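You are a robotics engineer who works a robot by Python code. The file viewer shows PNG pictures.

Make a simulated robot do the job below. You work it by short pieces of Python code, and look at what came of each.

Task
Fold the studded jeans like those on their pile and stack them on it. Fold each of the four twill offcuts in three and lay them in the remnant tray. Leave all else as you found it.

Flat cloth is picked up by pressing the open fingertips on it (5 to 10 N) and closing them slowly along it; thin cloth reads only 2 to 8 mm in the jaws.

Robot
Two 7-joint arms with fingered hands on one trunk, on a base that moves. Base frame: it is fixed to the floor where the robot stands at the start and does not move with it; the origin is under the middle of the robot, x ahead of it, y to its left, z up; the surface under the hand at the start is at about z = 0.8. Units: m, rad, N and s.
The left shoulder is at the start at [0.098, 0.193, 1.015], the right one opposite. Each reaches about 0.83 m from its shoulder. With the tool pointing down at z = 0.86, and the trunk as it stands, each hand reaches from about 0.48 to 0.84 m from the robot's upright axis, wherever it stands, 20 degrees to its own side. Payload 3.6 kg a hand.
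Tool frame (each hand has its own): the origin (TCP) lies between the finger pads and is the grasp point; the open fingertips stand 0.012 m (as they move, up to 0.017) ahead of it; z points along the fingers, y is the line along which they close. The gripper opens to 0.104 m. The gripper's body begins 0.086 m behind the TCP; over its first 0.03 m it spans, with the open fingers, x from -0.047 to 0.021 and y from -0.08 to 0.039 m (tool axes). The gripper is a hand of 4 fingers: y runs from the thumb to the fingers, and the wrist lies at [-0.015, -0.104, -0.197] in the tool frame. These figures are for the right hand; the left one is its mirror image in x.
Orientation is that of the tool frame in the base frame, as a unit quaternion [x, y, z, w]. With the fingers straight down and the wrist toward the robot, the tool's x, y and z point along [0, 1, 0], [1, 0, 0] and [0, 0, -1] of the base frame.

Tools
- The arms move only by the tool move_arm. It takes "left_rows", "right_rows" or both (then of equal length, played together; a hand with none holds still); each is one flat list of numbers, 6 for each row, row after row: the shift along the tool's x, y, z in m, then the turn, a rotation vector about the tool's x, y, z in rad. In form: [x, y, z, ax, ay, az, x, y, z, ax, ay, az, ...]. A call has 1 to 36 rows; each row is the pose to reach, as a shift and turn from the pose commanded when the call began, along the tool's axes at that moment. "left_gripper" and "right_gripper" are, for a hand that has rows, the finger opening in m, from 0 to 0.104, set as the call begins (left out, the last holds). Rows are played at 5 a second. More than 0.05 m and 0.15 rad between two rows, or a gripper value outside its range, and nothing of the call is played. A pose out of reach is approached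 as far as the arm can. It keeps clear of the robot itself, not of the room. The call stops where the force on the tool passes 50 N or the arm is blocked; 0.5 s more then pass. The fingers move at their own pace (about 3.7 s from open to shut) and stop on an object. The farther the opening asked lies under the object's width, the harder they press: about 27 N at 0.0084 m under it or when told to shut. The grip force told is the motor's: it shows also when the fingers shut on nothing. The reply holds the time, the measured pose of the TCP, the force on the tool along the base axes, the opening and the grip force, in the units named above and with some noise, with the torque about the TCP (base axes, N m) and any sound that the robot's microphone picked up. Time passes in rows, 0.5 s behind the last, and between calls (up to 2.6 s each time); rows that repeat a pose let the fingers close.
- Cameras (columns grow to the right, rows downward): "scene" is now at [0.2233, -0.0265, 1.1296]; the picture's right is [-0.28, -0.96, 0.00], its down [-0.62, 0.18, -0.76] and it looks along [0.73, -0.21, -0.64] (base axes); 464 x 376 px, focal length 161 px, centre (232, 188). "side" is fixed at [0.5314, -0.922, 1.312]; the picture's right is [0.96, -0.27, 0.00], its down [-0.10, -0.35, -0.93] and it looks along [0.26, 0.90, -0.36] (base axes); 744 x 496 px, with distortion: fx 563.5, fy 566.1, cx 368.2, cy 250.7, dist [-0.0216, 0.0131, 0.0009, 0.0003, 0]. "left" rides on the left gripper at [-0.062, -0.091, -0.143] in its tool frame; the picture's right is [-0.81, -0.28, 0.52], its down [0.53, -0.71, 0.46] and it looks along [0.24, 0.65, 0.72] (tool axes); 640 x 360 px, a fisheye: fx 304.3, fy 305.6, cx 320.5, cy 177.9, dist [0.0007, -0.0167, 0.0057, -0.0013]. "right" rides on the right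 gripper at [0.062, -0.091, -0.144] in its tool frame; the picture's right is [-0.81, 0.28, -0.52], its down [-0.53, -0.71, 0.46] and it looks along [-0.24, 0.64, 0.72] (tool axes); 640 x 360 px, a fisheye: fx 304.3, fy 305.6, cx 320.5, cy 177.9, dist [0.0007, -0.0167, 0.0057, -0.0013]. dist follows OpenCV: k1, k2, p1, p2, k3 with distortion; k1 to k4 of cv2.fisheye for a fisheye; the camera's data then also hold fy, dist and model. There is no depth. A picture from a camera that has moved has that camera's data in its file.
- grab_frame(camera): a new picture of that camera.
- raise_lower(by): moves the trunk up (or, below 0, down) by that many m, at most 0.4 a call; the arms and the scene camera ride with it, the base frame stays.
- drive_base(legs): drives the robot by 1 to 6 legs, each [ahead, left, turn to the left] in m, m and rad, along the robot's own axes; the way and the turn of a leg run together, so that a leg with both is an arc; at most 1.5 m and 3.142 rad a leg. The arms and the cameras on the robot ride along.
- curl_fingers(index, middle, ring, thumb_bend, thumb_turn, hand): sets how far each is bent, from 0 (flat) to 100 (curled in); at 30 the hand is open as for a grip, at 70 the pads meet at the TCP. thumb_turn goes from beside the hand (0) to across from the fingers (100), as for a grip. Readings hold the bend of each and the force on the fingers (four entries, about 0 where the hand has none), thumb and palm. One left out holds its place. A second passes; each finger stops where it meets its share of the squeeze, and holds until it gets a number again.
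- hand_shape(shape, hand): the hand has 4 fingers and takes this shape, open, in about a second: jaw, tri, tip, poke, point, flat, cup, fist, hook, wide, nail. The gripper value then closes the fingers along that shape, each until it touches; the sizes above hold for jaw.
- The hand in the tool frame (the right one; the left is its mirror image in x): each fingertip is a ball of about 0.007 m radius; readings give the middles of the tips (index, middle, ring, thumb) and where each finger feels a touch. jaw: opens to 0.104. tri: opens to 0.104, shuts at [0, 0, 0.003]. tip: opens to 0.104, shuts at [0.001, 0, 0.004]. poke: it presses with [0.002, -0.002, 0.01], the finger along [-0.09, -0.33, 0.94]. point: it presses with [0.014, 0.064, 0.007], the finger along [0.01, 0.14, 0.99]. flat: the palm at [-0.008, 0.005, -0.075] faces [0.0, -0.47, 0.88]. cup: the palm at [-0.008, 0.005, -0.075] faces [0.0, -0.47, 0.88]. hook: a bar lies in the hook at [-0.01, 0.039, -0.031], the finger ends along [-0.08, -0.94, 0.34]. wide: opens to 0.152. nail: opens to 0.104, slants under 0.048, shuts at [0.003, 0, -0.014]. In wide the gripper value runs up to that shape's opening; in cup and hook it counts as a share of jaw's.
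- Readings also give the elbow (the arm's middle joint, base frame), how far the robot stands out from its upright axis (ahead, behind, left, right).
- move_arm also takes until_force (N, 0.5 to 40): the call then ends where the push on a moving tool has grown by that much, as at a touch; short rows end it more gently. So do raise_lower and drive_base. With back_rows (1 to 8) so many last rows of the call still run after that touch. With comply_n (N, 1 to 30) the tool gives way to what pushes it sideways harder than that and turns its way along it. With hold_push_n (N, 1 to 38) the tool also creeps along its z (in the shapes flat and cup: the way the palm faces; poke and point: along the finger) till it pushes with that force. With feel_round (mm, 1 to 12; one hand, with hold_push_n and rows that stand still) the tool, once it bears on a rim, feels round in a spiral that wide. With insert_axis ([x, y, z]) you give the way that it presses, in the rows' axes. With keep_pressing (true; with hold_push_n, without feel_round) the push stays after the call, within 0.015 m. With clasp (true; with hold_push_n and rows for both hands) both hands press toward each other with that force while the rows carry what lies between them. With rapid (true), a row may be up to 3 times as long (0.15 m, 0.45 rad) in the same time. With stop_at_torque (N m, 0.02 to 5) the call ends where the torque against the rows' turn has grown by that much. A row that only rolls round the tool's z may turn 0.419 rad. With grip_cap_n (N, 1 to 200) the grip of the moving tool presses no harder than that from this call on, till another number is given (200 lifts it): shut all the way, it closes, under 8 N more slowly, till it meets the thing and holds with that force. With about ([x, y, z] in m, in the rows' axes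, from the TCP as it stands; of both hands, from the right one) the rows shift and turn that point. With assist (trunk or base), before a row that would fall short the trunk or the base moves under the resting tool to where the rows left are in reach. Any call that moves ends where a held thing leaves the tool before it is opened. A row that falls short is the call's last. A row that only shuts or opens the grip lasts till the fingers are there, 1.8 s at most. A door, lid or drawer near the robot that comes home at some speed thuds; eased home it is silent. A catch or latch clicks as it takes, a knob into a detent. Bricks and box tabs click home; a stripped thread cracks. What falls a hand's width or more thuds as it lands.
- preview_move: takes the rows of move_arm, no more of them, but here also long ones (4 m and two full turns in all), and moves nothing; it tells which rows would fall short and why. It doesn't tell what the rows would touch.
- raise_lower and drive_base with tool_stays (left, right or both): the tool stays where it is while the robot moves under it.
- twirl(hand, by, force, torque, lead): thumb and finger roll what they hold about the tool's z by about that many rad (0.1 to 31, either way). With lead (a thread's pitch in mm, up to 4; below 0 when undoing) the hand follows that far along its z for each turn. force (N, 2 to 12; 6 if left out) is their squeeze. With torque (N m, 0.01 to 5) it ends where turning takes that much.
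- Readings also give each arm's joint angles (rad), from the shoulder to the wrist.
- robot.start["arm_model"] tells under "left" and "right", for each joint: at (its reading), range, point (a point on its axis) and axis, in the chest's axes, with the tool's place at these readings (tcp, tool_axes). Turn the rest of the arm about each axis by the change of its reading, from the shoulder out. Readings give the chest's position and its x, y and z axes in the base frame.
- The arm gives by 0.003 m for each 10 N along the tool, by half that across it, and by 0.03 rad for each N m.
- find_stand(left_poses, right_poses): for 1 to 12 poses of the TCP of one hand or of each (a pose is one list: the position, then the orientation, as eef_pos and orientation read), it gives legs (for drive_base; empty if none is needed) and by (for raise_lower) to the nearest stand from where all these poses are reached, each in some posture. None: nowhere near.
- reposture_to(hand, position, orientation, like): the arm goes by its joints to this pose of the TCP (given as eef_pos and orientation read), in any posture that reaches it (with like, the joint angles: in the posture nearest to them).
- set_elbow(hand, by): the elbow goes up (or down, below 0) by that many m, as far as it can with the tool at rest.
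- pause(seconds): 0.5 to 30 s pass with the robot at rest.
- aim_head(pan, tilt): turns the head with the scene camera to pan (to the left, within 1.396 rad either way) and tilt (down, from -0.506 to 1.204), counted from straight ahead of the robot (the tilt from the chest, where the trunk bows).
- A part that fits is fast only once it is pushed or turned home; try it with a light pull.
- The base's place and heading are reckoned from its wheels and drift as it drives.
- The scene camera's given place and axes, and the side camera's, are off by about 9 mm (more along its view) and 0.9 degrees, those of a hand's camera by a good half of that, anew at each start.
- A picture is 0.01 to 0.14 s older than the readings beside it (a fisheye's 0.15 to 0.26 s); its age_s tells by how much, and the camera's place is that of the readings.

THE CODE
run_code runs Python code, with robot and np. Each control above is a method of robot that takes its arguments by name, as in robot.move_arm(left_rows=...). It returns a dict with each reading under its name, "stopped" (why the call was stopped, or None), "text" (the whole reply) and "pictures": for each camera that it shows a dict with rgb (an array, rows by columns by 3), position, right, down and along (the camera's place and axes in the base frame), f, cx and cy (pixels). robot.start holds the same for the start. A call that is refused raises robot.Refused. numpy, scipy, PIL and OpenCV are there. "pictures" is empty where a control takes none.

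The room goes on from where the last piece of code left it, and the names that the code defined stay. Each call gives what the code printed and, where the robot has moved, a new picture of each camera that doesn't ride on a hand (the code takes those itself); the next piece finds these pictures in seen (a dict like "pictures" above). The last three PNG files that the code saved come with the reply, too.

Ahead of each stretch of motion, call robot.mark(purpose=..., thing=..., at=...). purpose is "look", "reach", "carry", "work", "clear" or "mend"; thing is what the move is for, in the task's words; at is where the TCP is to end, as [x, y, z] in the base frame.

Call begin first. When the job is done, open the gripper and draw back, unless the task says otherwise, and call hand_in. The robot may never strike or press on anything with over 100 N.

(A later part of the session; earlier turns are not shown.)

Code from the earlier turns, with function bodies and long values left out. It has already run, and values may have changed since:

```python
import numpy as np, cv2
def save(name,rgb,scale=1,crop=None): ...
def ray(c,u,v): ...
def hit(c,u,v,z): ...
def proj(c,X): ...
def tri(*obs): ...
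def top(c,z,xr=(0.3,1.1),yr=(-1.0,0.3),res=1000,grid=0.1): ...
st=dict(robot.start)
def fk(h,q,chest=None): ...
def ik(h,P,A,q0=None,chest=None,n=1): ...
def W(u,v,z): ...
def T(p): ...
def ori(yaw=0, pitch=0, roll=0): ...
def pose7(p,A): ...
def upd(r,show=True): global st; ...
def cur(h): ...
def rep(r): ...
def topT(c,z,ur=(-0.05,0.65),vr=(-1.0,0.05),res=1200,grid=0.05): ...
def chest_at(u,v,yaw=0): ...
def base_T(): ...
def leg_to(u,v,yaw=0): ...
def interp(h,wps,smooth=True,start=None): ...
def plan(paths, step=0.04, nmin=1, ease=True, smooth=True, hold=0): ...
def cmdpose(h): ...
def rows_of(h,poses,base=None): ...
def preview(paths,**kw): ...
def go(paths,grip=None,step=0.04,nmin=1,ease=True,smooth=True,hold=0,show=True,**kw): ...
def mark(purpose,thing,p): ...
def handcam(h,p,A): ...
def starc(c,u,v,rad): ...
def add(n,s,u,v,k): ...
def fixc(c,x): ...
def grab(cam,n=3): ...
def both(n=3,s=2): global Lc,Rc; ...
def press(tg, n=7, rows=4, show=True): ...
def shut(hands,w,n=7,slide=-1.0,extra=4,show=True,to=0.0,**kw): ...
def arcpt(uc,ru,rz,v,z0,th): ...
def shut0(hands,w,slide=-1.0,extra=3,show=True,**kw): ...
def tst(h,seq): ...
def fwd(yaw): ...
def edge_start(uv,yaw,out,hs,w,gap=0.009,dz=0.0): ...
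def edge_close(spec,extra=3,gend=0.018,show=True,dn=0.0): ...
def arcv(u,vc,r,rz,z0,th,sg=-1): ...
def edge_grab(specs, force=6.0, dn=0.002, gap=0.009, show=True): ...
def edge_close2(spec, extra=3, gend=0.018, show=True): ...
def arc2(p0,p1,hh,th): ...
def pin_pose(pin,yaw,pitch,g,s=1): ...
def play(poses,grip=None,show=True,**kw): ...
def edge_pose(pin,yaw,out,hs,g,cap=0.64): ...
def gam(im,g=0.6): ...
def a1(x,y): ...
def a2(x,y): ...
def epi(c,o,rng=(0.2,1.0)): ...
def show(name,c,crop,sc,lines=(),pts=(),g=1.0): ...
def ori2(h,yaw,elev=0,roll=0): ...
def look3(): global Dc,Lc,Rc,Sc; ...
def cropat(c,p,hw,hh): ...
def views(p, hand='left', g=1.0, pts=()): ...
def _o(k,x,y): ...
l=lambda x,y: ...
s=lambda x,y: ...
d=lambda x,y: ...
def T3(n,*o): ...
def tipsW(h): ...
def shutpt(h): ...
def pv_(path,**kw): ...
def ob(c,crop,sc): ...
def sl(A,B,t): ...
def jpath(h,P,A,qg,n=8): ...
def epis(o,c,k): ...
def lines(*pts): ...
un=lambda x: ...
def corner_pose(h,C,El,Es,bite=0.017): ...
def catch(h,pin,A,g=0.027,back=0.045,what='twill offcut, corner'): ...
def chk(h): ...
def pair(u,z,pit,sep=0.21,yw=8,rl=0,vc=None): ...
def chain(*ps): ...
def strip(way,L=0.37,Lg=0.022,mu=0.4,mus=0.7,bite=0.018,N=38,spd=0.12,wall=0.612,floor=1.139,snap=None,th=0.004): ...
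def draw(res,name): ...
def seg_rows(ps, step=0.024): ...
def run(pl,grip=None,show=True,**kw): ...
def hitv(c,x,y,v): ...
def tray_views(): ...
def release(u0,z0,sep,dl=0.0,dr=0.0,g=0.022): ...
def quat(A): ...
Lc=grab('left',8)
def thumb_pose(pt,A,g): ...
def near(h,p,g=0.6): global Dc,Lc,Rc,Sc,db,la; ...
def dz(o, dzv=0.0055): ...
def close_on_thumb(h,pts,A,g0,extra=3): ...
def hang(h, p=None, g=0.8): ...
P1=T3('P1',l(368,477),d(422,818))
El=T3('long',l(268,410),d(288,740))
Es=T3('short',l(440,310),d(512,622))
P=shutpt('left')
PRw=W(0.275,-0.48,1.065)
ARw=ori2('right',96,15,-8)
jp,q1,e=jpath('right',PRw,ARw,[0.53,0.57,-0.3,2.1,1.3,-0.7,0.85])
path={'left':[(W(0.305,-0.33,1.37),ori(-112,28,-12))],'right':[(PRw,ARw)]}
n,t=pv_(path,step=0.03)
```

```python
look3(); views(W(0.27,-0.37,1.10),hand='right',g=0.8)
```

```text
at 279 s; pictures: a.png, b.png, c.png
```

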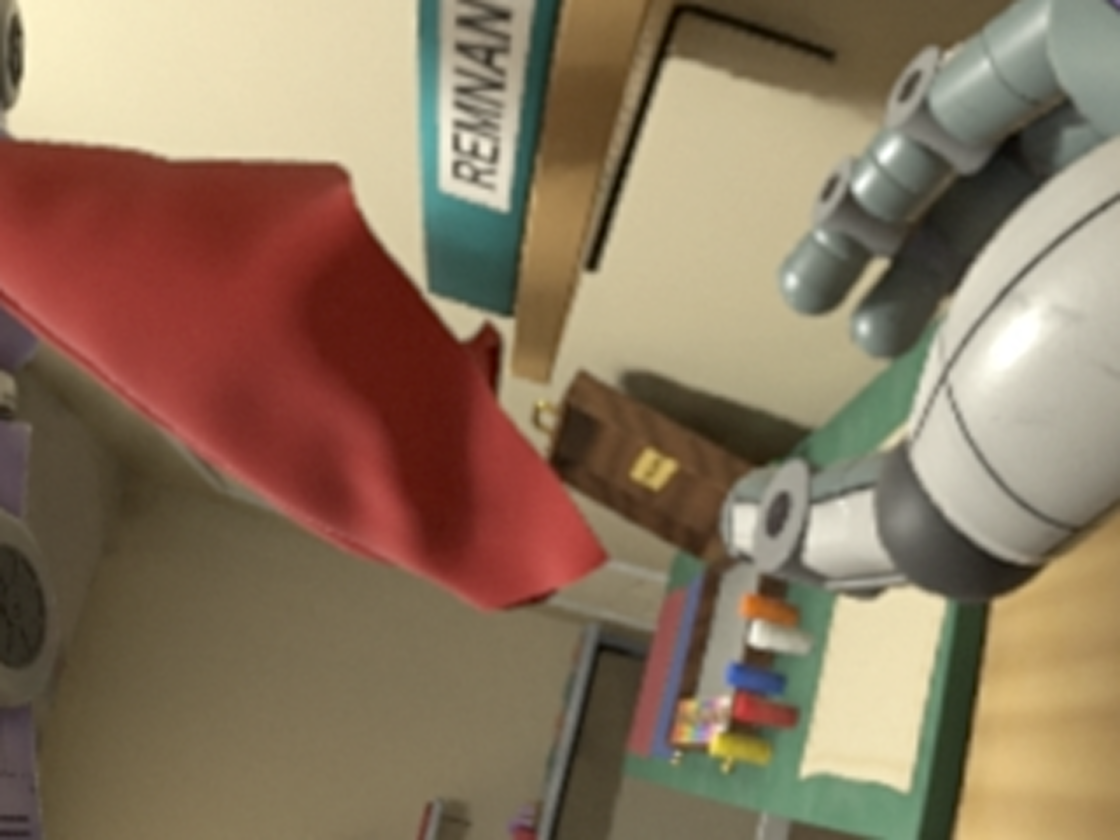

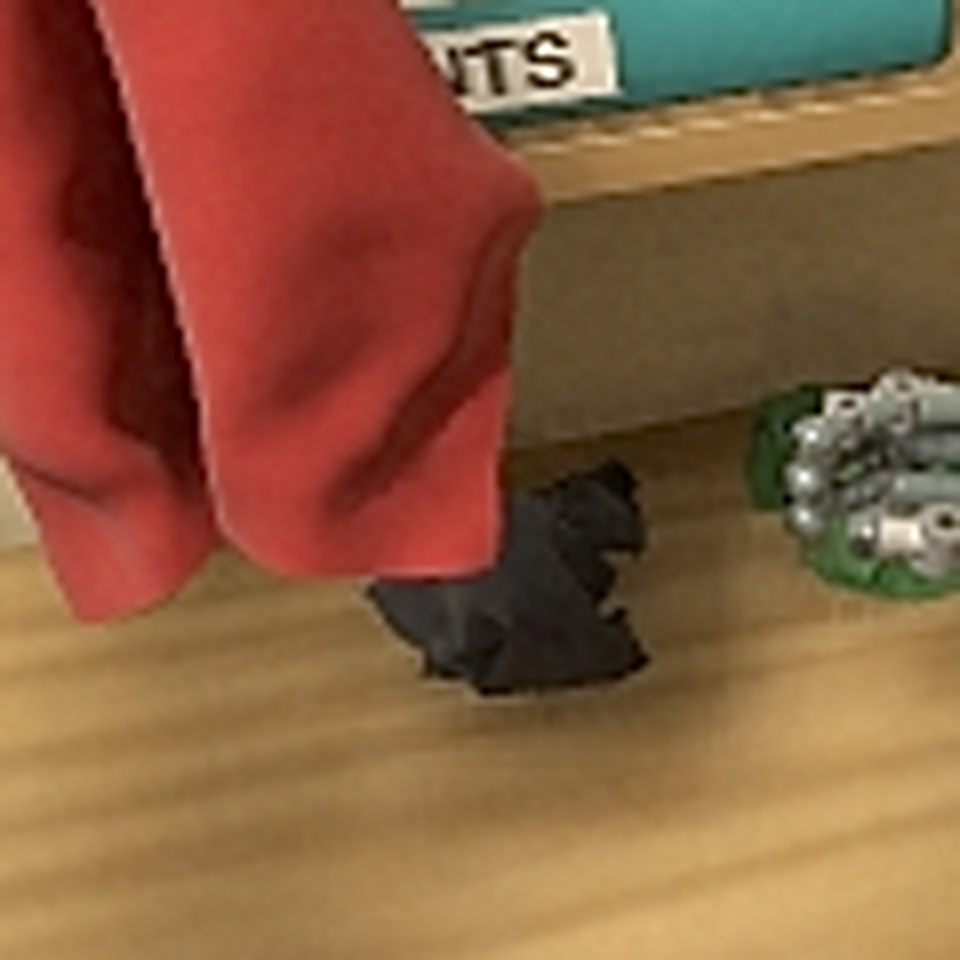

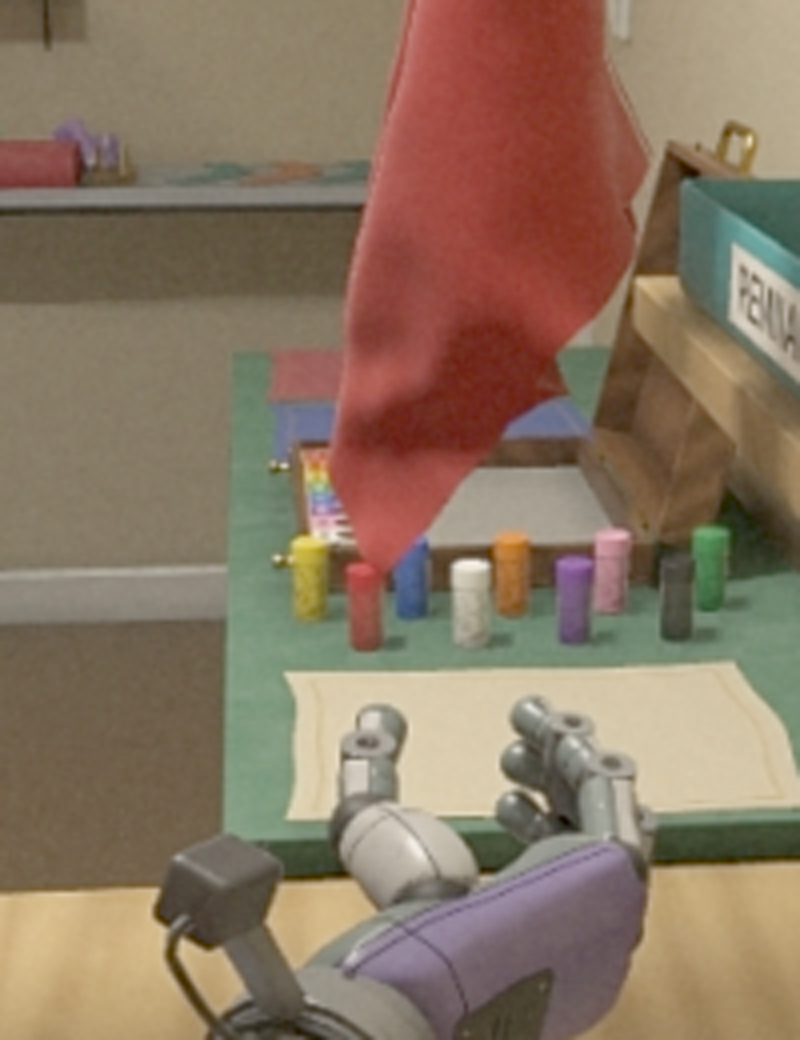

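```python
P1=T3('P1',l(608,557),s(497,574),d(383,580))
lines((608,557),(560,588),(555,470),(500,610))
Es=T3('short',l(555,470),d(460,480)); El=T3('long',l(560,588),s(380,576)); T3('long2',l(500,610),s(250,560))
pin,a,b,n=corner_pose('right',P1,El,Es)
```

```text
P1 [ 0.26  -0.367  1.08 ] [0.0045, 0.0042, 0.0031]
short [ 0.292 -0.321  1.103] [0.0021, 0.0021]
long [ 0.252 -0.338  1.093] [0.0011, 0.0011]
long2 [ 0.246 -0.309  1.11 ] [0.002, 0.002]
long [-0.23  0.9   0.38] short [0.53 0.76 0.37] n [ 0.06  0.4  -0.91] pin [ 0.267 -0.328  1.098]
at 279 s; pictures: b.png, c.png
```

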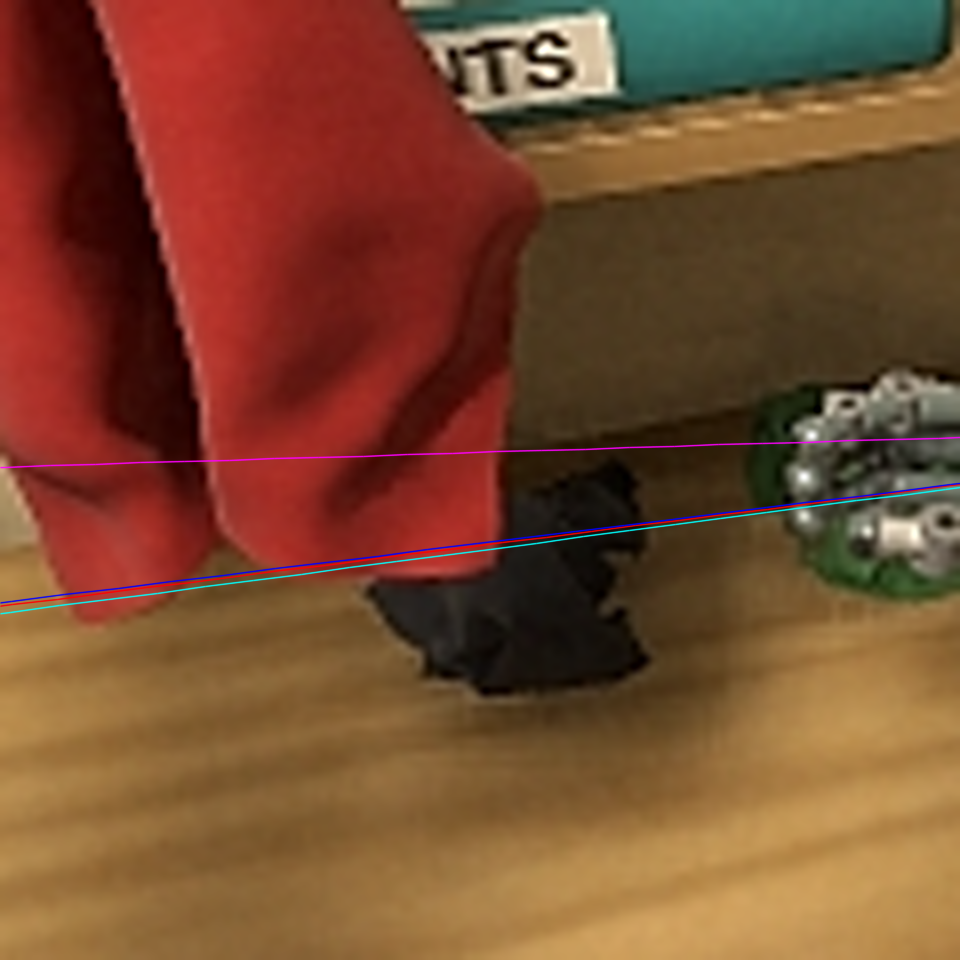

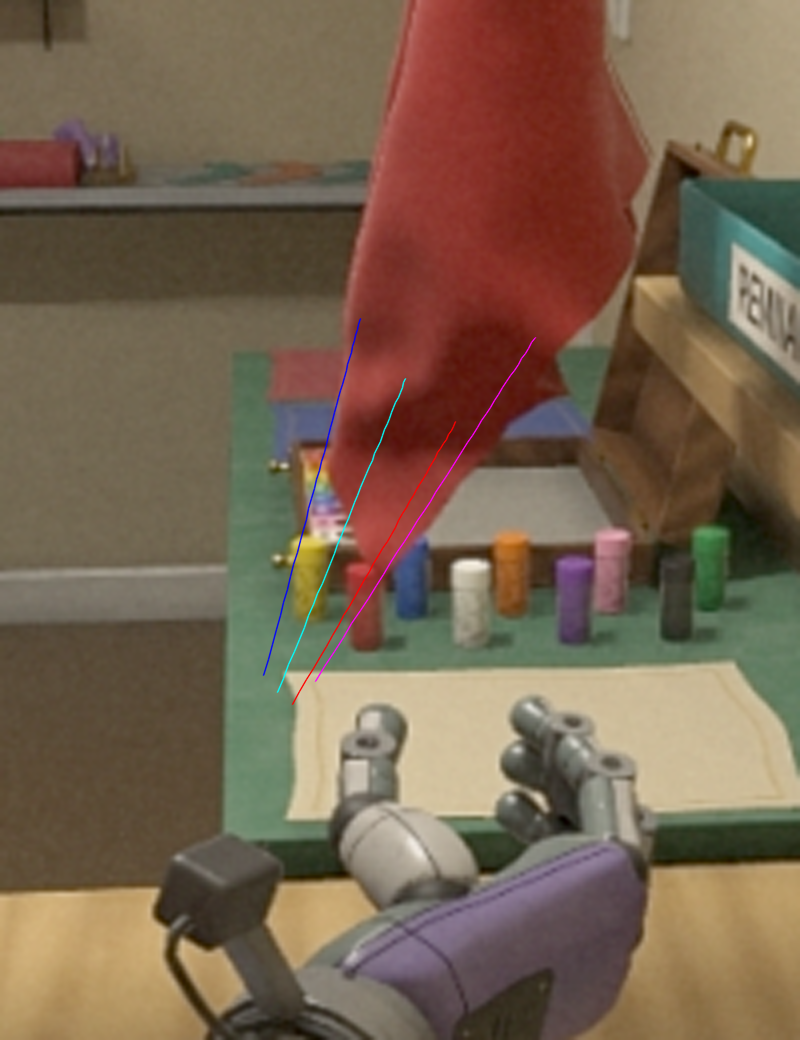

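```python
Es=T3('short',l(555,470),s(502,462)); T3('P1 s/d',s(497,574),d(383,580)); T3('P1 l/s',l(608,557),s(497,574))
pin,a,b,n=corner_pose('right',P1,El,Es)
look3(); views(W(0.27,-0.37,1.10),hand='right',g=0.8,pts=[P1,El,Es,pin])
```

```text
short [ 0.276 -0.374  1.104] [0.001, 0.001]
P1 s/d [ 0.261 -0.366  1.077] [0.0023, 0.0023]
P1 l/s [ 0.257 -0.367  1.082] [0.0038, 0.0038]
long [-0.23  0.9   0.38] short [ 0.56 -0.24  0.79] n [ 0.8   0.4  -0.45] pin [ 0.265 -0.356  1.1  ]
at 279 s; pictures: a.png, b.png, c.png
```

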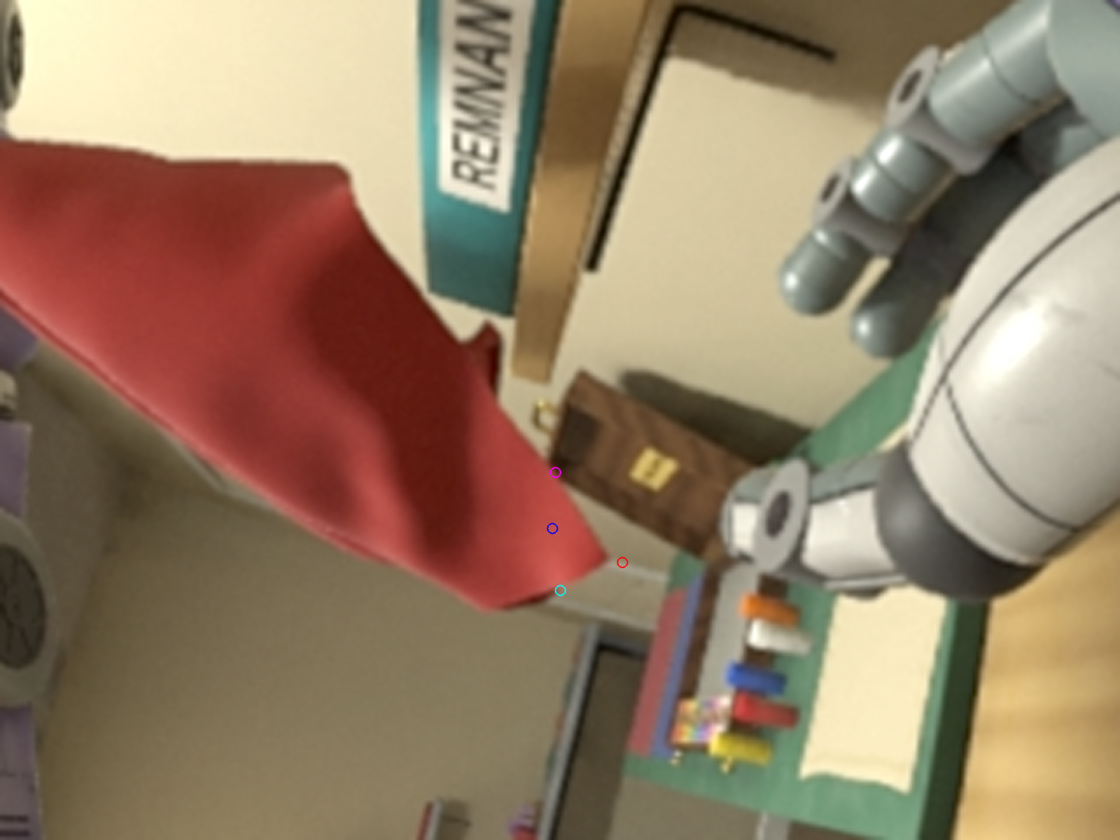

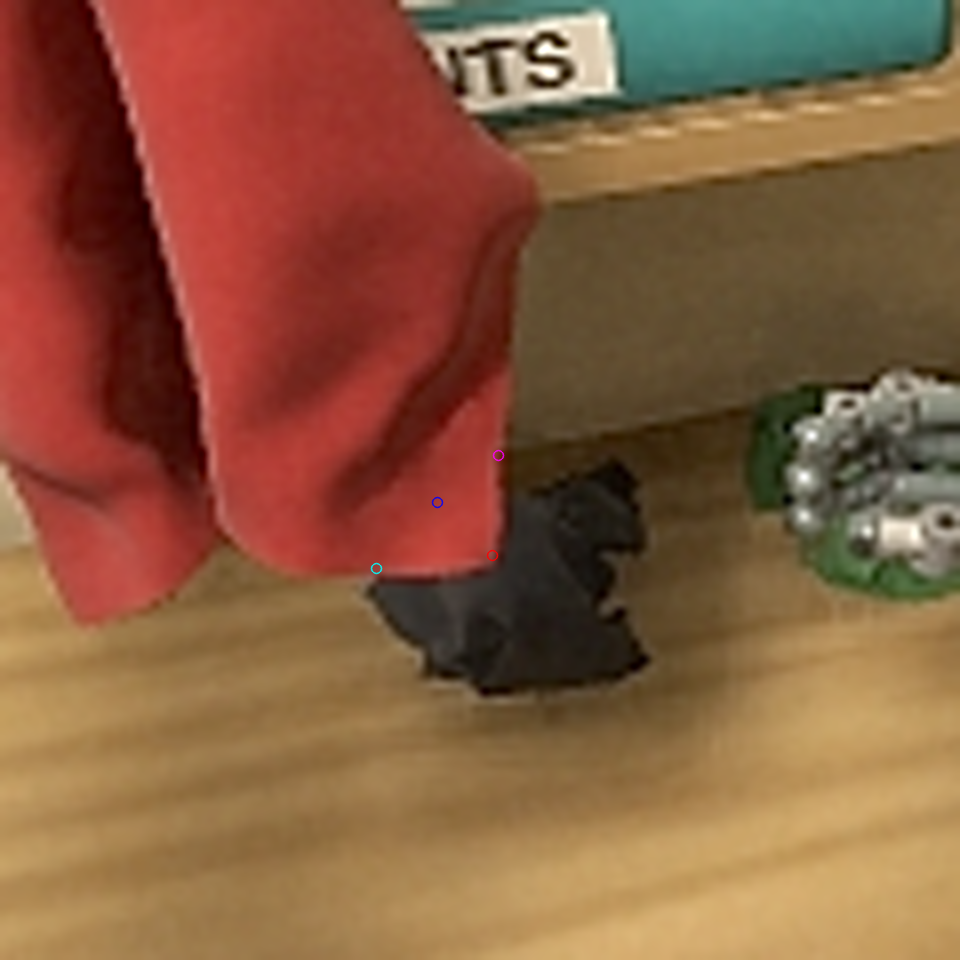

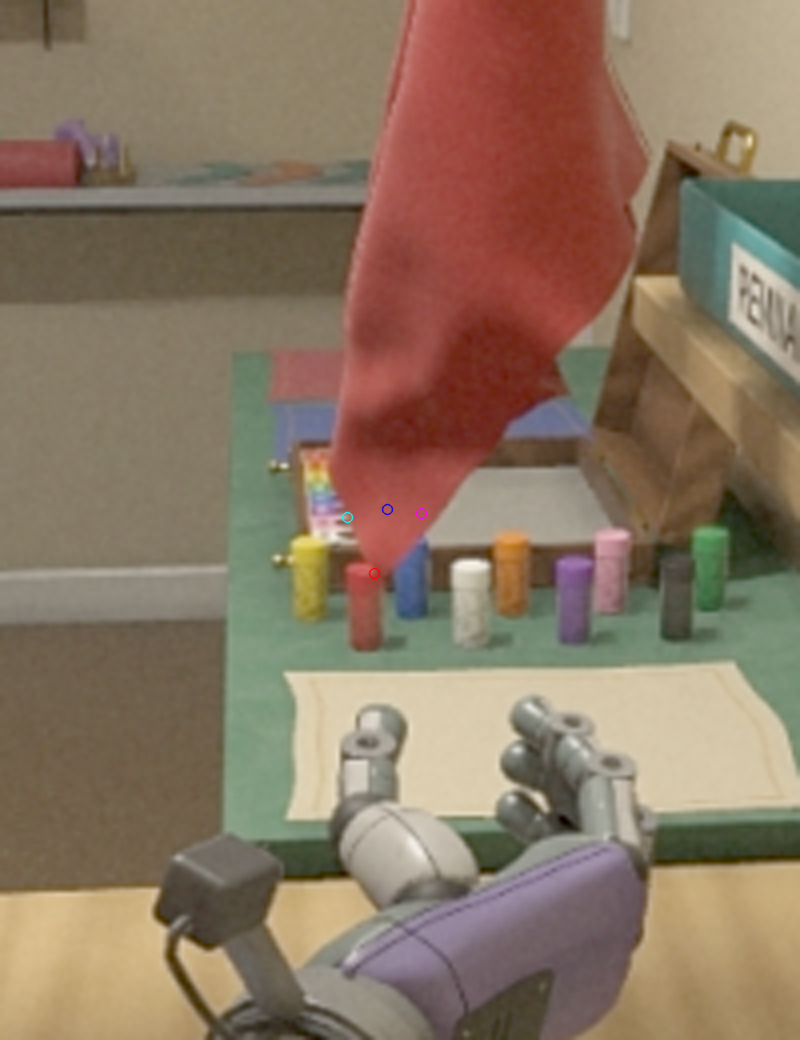

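```python
catch('right',W(0.265,-0.355,1.099),ori2('right',100,20,-22),g=0.036,what='red twill offcut, first corner')
```

```text
every row is in reach
t 280.3 stopped: None
  left uvz [ 0.305 -0.33   1.368] F [-0.3, 0.3, 0.4] w 0.0 g 28.0 q [2.28, 0.18, -1.33, 0.4, 2.73, -2.02, -1.05] elb [ 0.16 -0.15  1.37]
  right uvz [ 0.266 -0.358  1.098] F [1.2, -1.3, -1.6] w 0.0346 g 0.0 q [0.45, 0.22, -0.15, 1.99, 1.54, -0.94, 1.07] elb [-0.06 -0.63  0.95]
   ["right joints allow a turn about the tool's z of: [2.793, -2.618]"]
  err right [ 0.     -0.0001  0.0007] 0.008
at 281 s; pictures: scene, side, a.png, b.png, c.png
```

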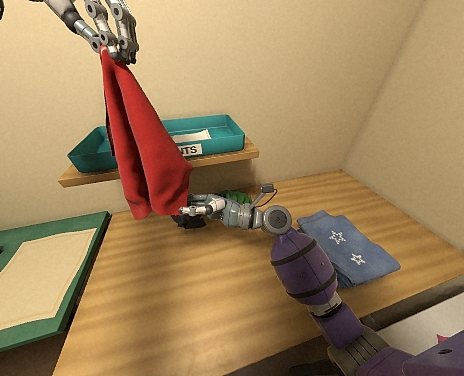

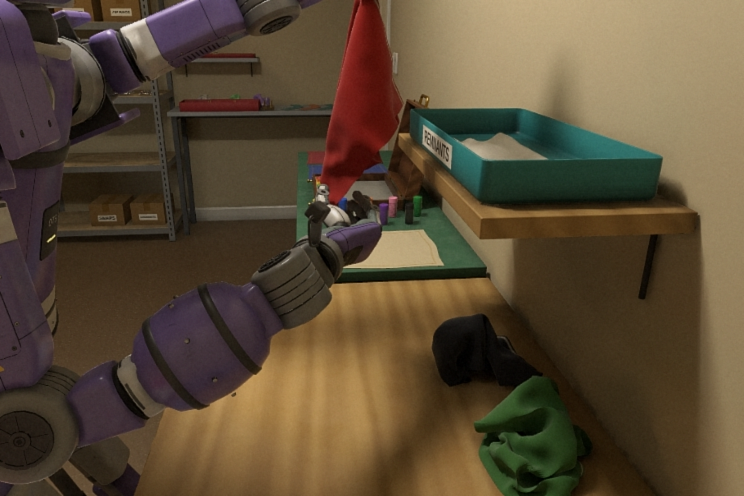

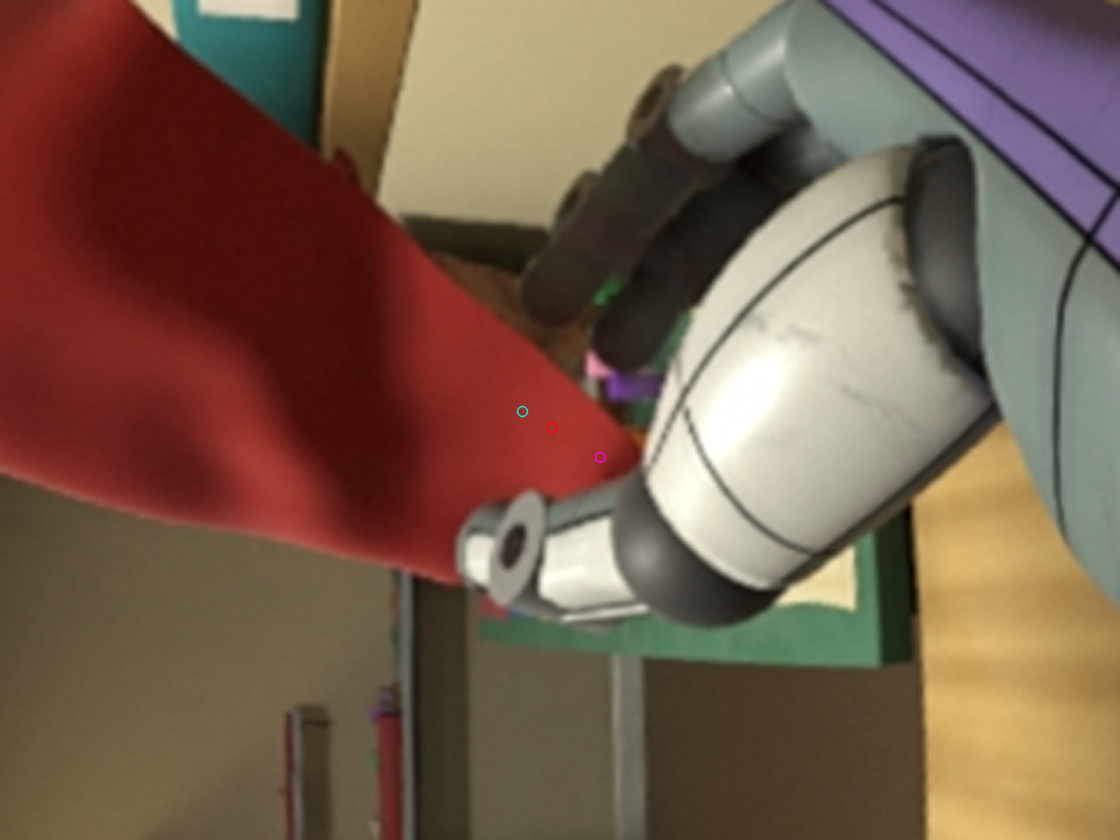

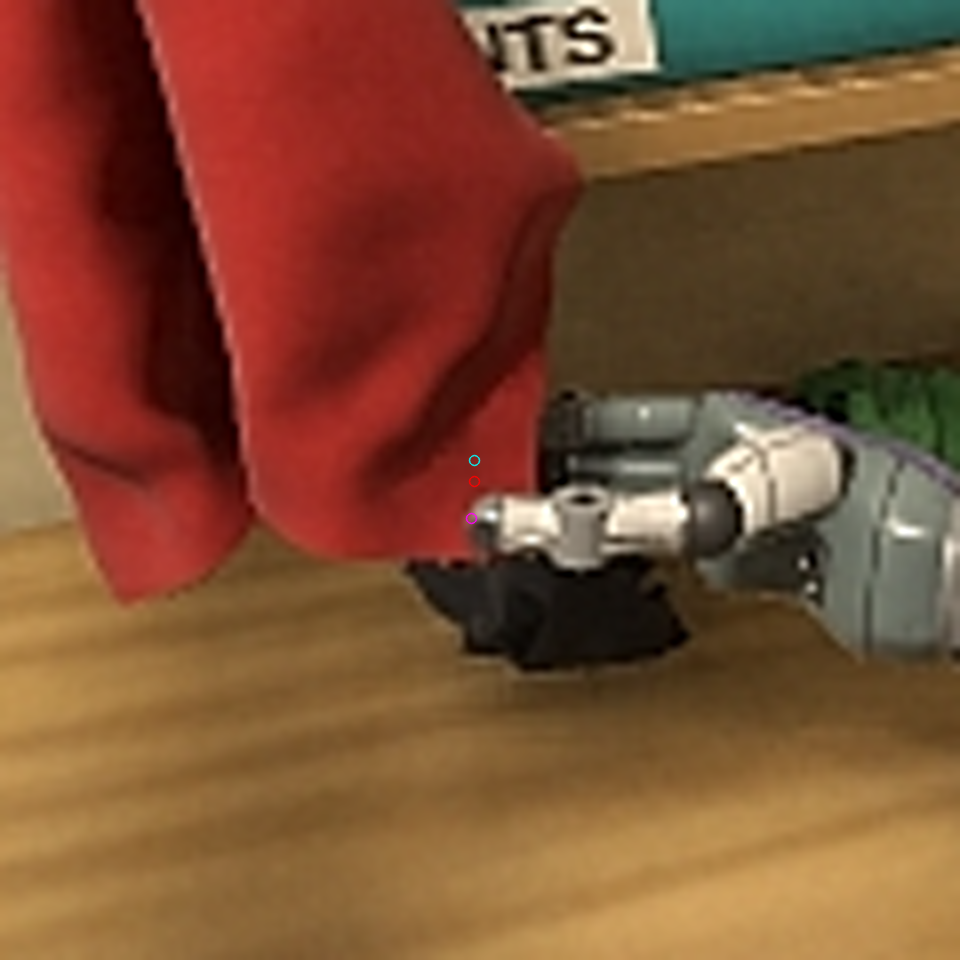

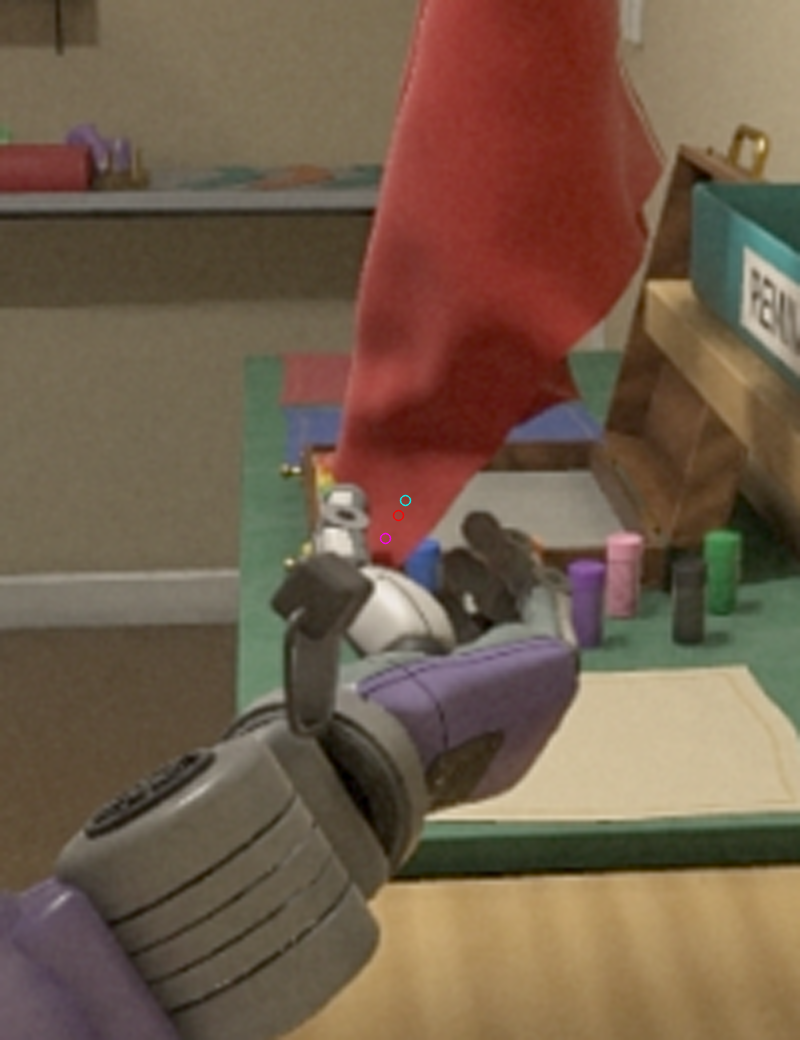

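```python
upd(robot.move_arm(right_rows=[0.]*24,right_gripper=0.0)); print(st['right_fingertips'])
AR0=cur('right')[1]; AL0=cur('left')[1]; ARh=ori(60,28,8)
p1={'right':[(W(0.285,-0.42,1.18),sl(AR0,ARh,0.55)),(W(0.305,-0.40,1.30),ARh)],
    'left':[(W(0.295,-0.25,1.28),ori(-85,32,-15)),(W(0.285,-0.23,1.17),ori2('left',-75,-40,15))]}
pl=plan(p1,step=0.035); print(np.round([np.linalg.norm(a[0]-b[0]) for a,b in zip(pl['left'],pl['right'])],3))
n,t=pv_(p1,step=0.035); print(n,t)
if 'every row' in t:
    mark('work','red twill offcut, hand over',p1['right'][-1][0]); go(p1,step=0.035)
    look3(); save('a.png',gam(Lc['rgb'],0.8),2)
```

```text
t 283.2 stopped: None
  left uvz [ 0.305 -0.329  1.368] F [-0.3, 0.3, 0.5] w 0.0 g 27.3 q [2.28, 0.18, -1.33, 0.4, 2.73, -2.02, -1.05] elb [ 0.16 -0.15  1.37]
  right uvz [ 0.265 -0.358  1.098] F [1.2, -0.9, -1.5] w 0.0 g 27.5 q [0.45, 0.22, -0.15, 1.99, 1.55, -0.94, 1.06] elb [-0.06 -0.63  0.95]
   ['left_mean force: [-0.38, 0.28, 0.48]', 'right_mean force: [1.19, -1.23, -1.52]', "right joints allow a turn about the tool's z of: [2.793, -2.618]"]
[[0.0071, 0.0019, 0.0041], [-0.0108, 0.0036, 0.0042], [-0.0274, 0.0001, -0.0005], [-0.0007, -0.0032, 0.0029]]
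[0.268 0.256 0.244 0.235 0.227 0.221 0.216 0.211 0.207 0.202 0.196 0.19
 0.186 0.183 0.181 0.18  0.181 0.183 0.185 0.189 0.194 0.199 0.205 0.212
 0.215]
25 every row is in reach
t 288.8 stopped: None
  left uvz [ 0.284 -0.231  1.17 ] F [-1.7, 2.5, 1.0] w 0.0 g 27.0 q [1.75, 1.42, -1.32, 2.35, 1.07, -0.56, 1.53] elb [-0.05  0.13  1.24]
  right uvz [ 0.306 -0.399  1.299] F [0.0, -0.5, -1.0] w 0.0 g 27.2 q [1.55, 0.45, -0.36, 1.82, 1.48, -1.5, 0.06] elb [ 0.15 -0.69  1.17]
   ["left joints allow a turn about the tool's z of: [0.175, -2.094]", "right joints allow a turn about the tool's z of: [3.491, -2.443]"]
  err right [ 0.0007  0.0007 -0.0009] 0.006
  err left [-0.0011 -0.001   0.    ] 0.008
at 289 s; pictures: scene, side, a.png
```

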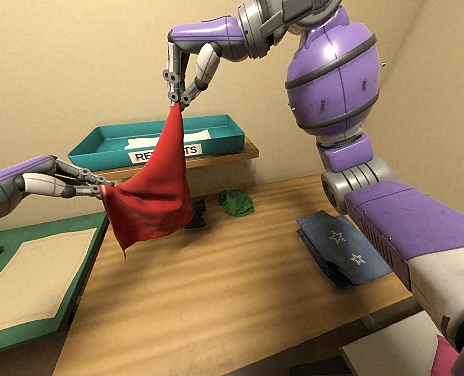

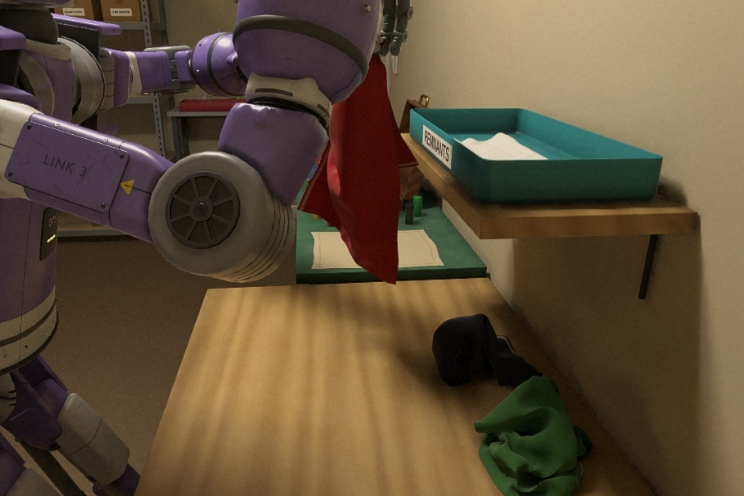

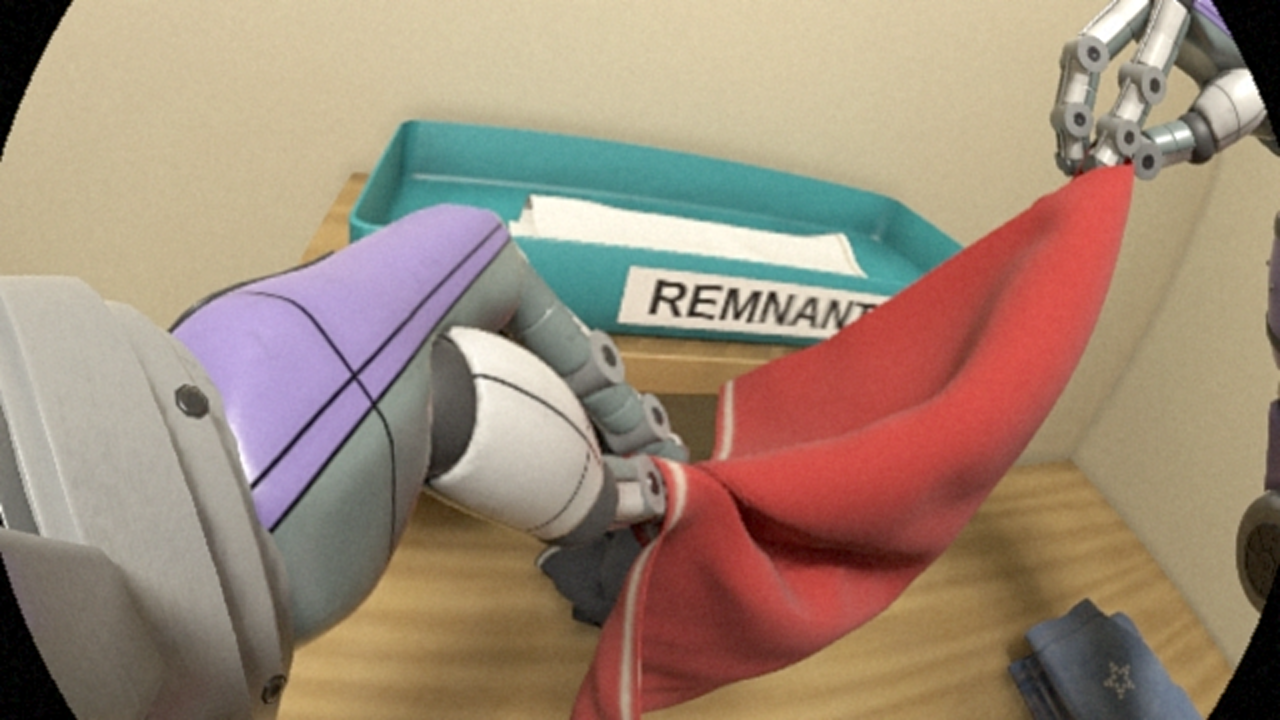

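```python
mark('clear','red twill offcut',W(0.272,-0.25,1.10))
upd(robot.move_arm(left_rows=[0.]*18,left_gripper=0.032),show=False)
path={'left':[(W(0.272,-0.255,1.10),ori2('left',-80,-15,12))]}
n,t=pv_(path,step=0.02); print(t); go(path,step=0.02)
```

```text
every row is in reach
t 292.5 stopped: None
  left uvz [ 0.272 -0.255  1.1  ] F [-3.1, 3.9, 2.5] w 0.0323 g 0.0 q [0.61, 1.26, -0.61, 2.23, -0.13, -0.04, 2.5] elb [-0.08  0.11  1.15]
  right uvz [ 0.305 -0.4    1.299] F [0.0, -0.3, -0.9] w 0.0 g 26.7 q [1.55, 0.45, -0.36, 1.82, 1.48, -1.49, 0.06] elb [ 0.15 -0.69  1.17]
   ["left joints allow a turn about the tool's z of: [6.283, -3.142]"]
  err left [ 0.0001 -0.0002 -0.0004] 0.003
at 293 s; pictures: scene, side
```

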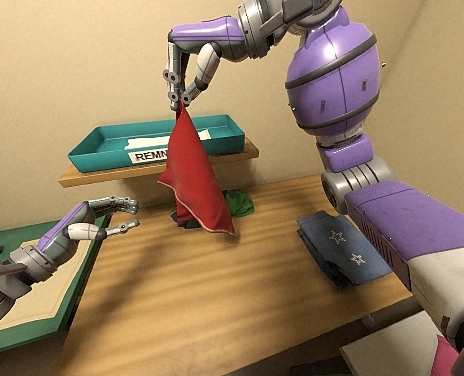

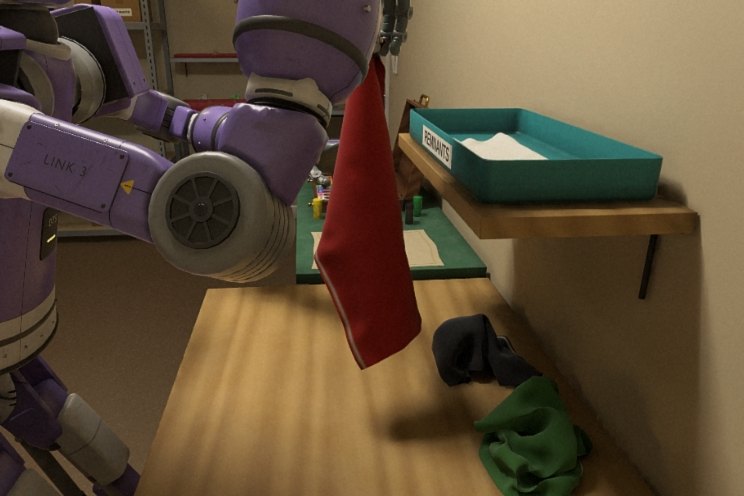

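```python
hang('right')
```

```text
at 295 s; pictures: a.png, b.png, c.png
```

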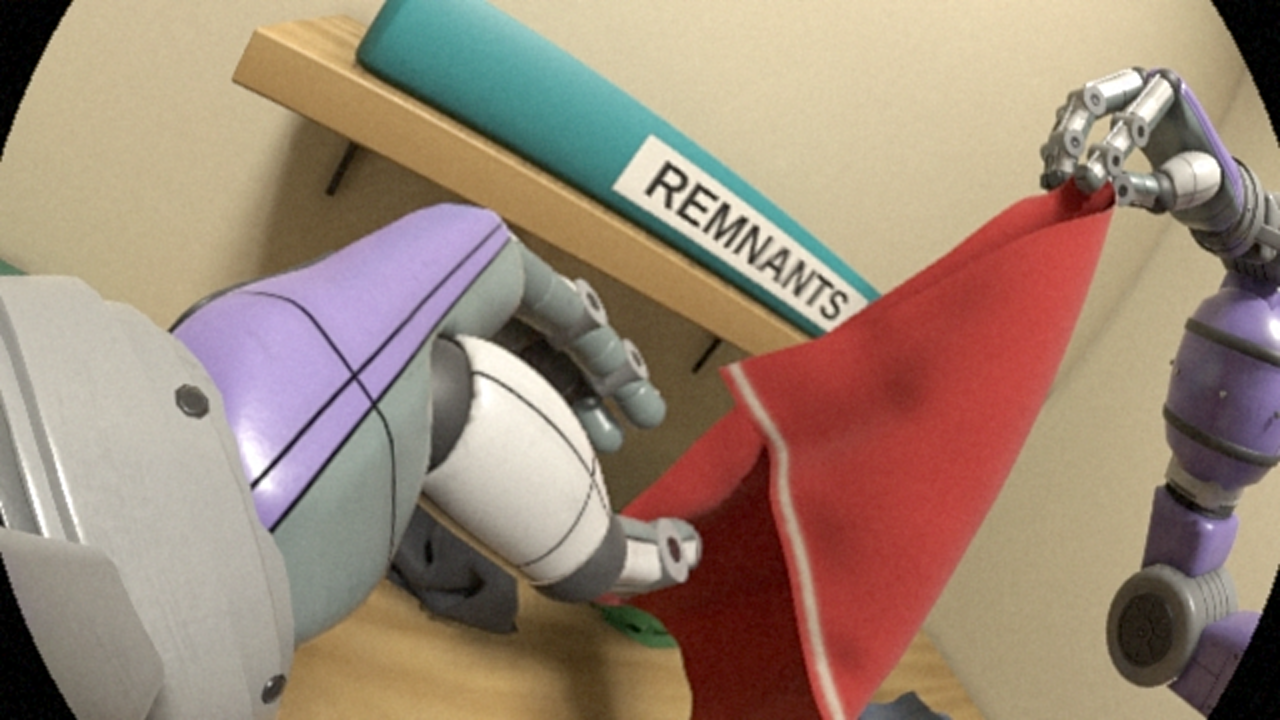

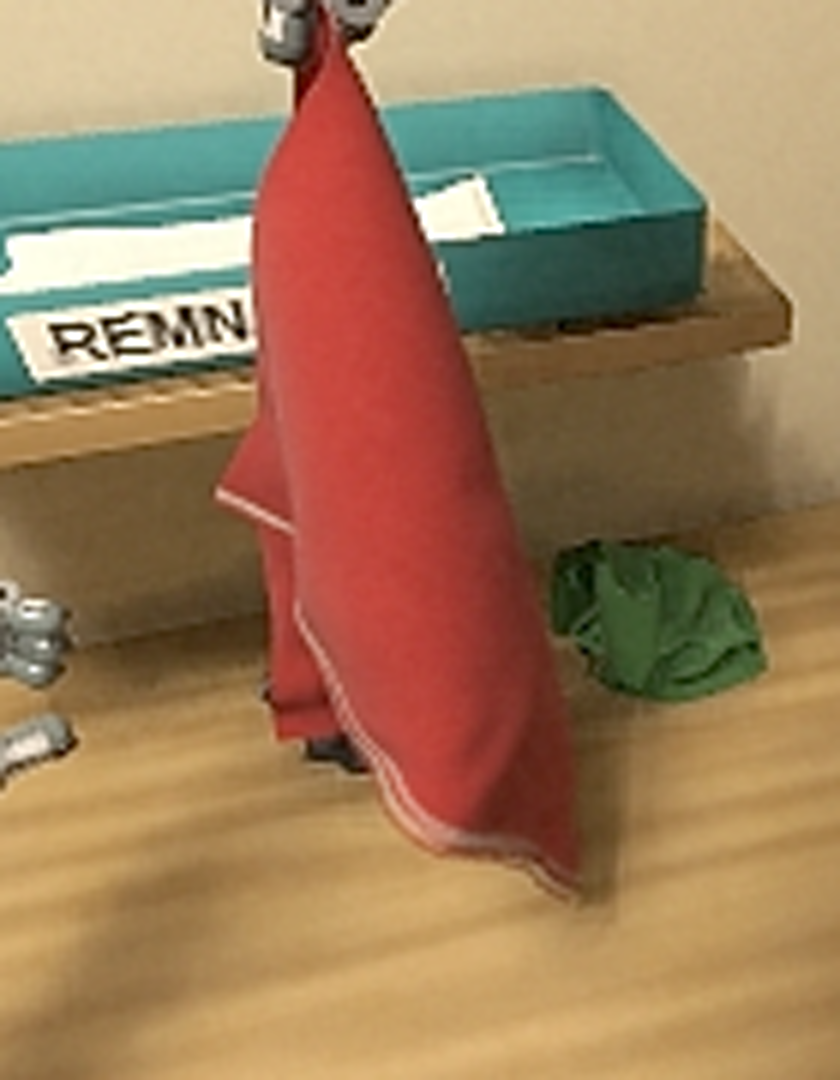

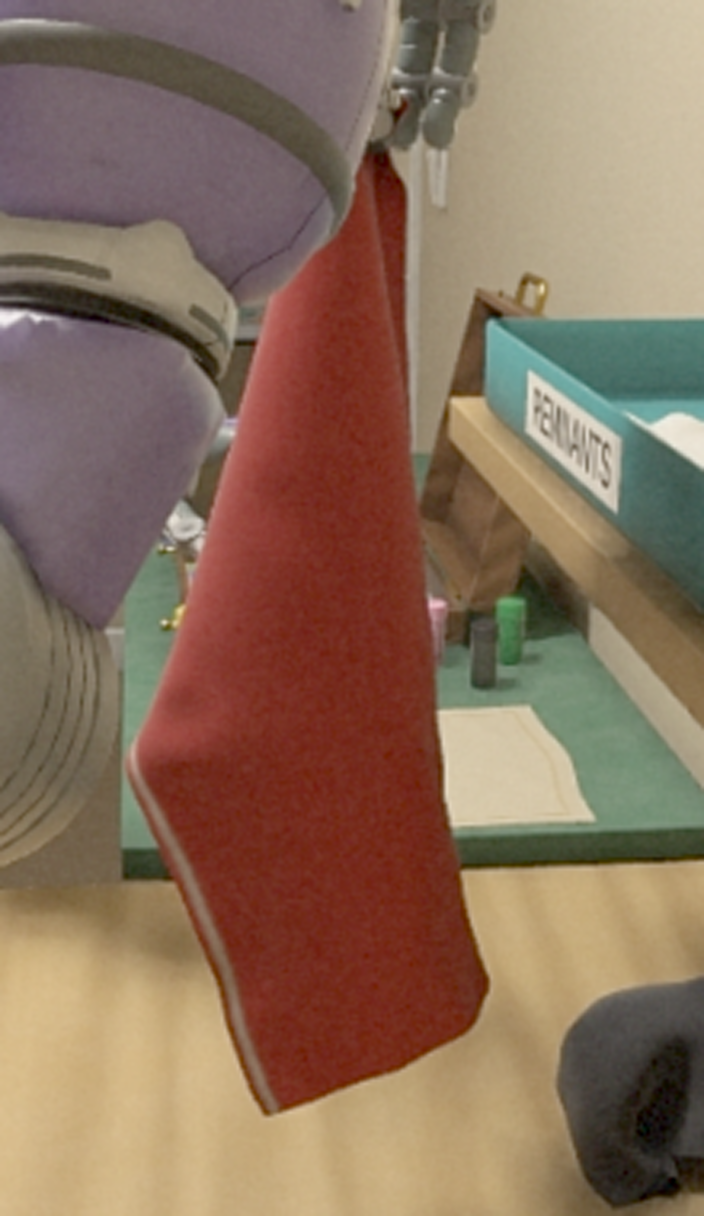

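```python
S2=T3('S2',l(720,370),s(213,497)); El=T3('long',l(768,440),s(292,540)); Es=T3('short',l(812,340),s(262,415))
pin,a,b,n=corner_pose('left',S2,El,Es)
S1=T3('S1',s(575,903),d(268,1115)); P2=T3('P2',l(593,603),s(275,740))
P=shutpt('right'); print([round(float(np.linalg.norm(P-x)),3) for x in (S2,P2,S1)])
lines((720,370),(745,408),(768,440),(770,355),(812,340))
```

```text
S2 [ 0.342 -0.319  1.115] [0.0, 0.0]
long [ 0.32  -0.347  1.104] [0.0004, 0.0004]
short [ 0.34  -0.348  1.15 ] [0.0017, 0.0017]
long [-0.59 -0.75 -0.31] short [-0.05 -0.64  0.77] n [ 0.8  -0.48 -0.35] pin [ 0.331 -0.343  1.123]
S1 [ 0.258 -0.441  0.88 ] [0.0045, 0.0045]
P2 [ 0.304 -0.316  1.   ] [0.0003, 0.0003]
[0.201, 0.307, 0.421]
at 295 s; pictures: b.png, c.png
```

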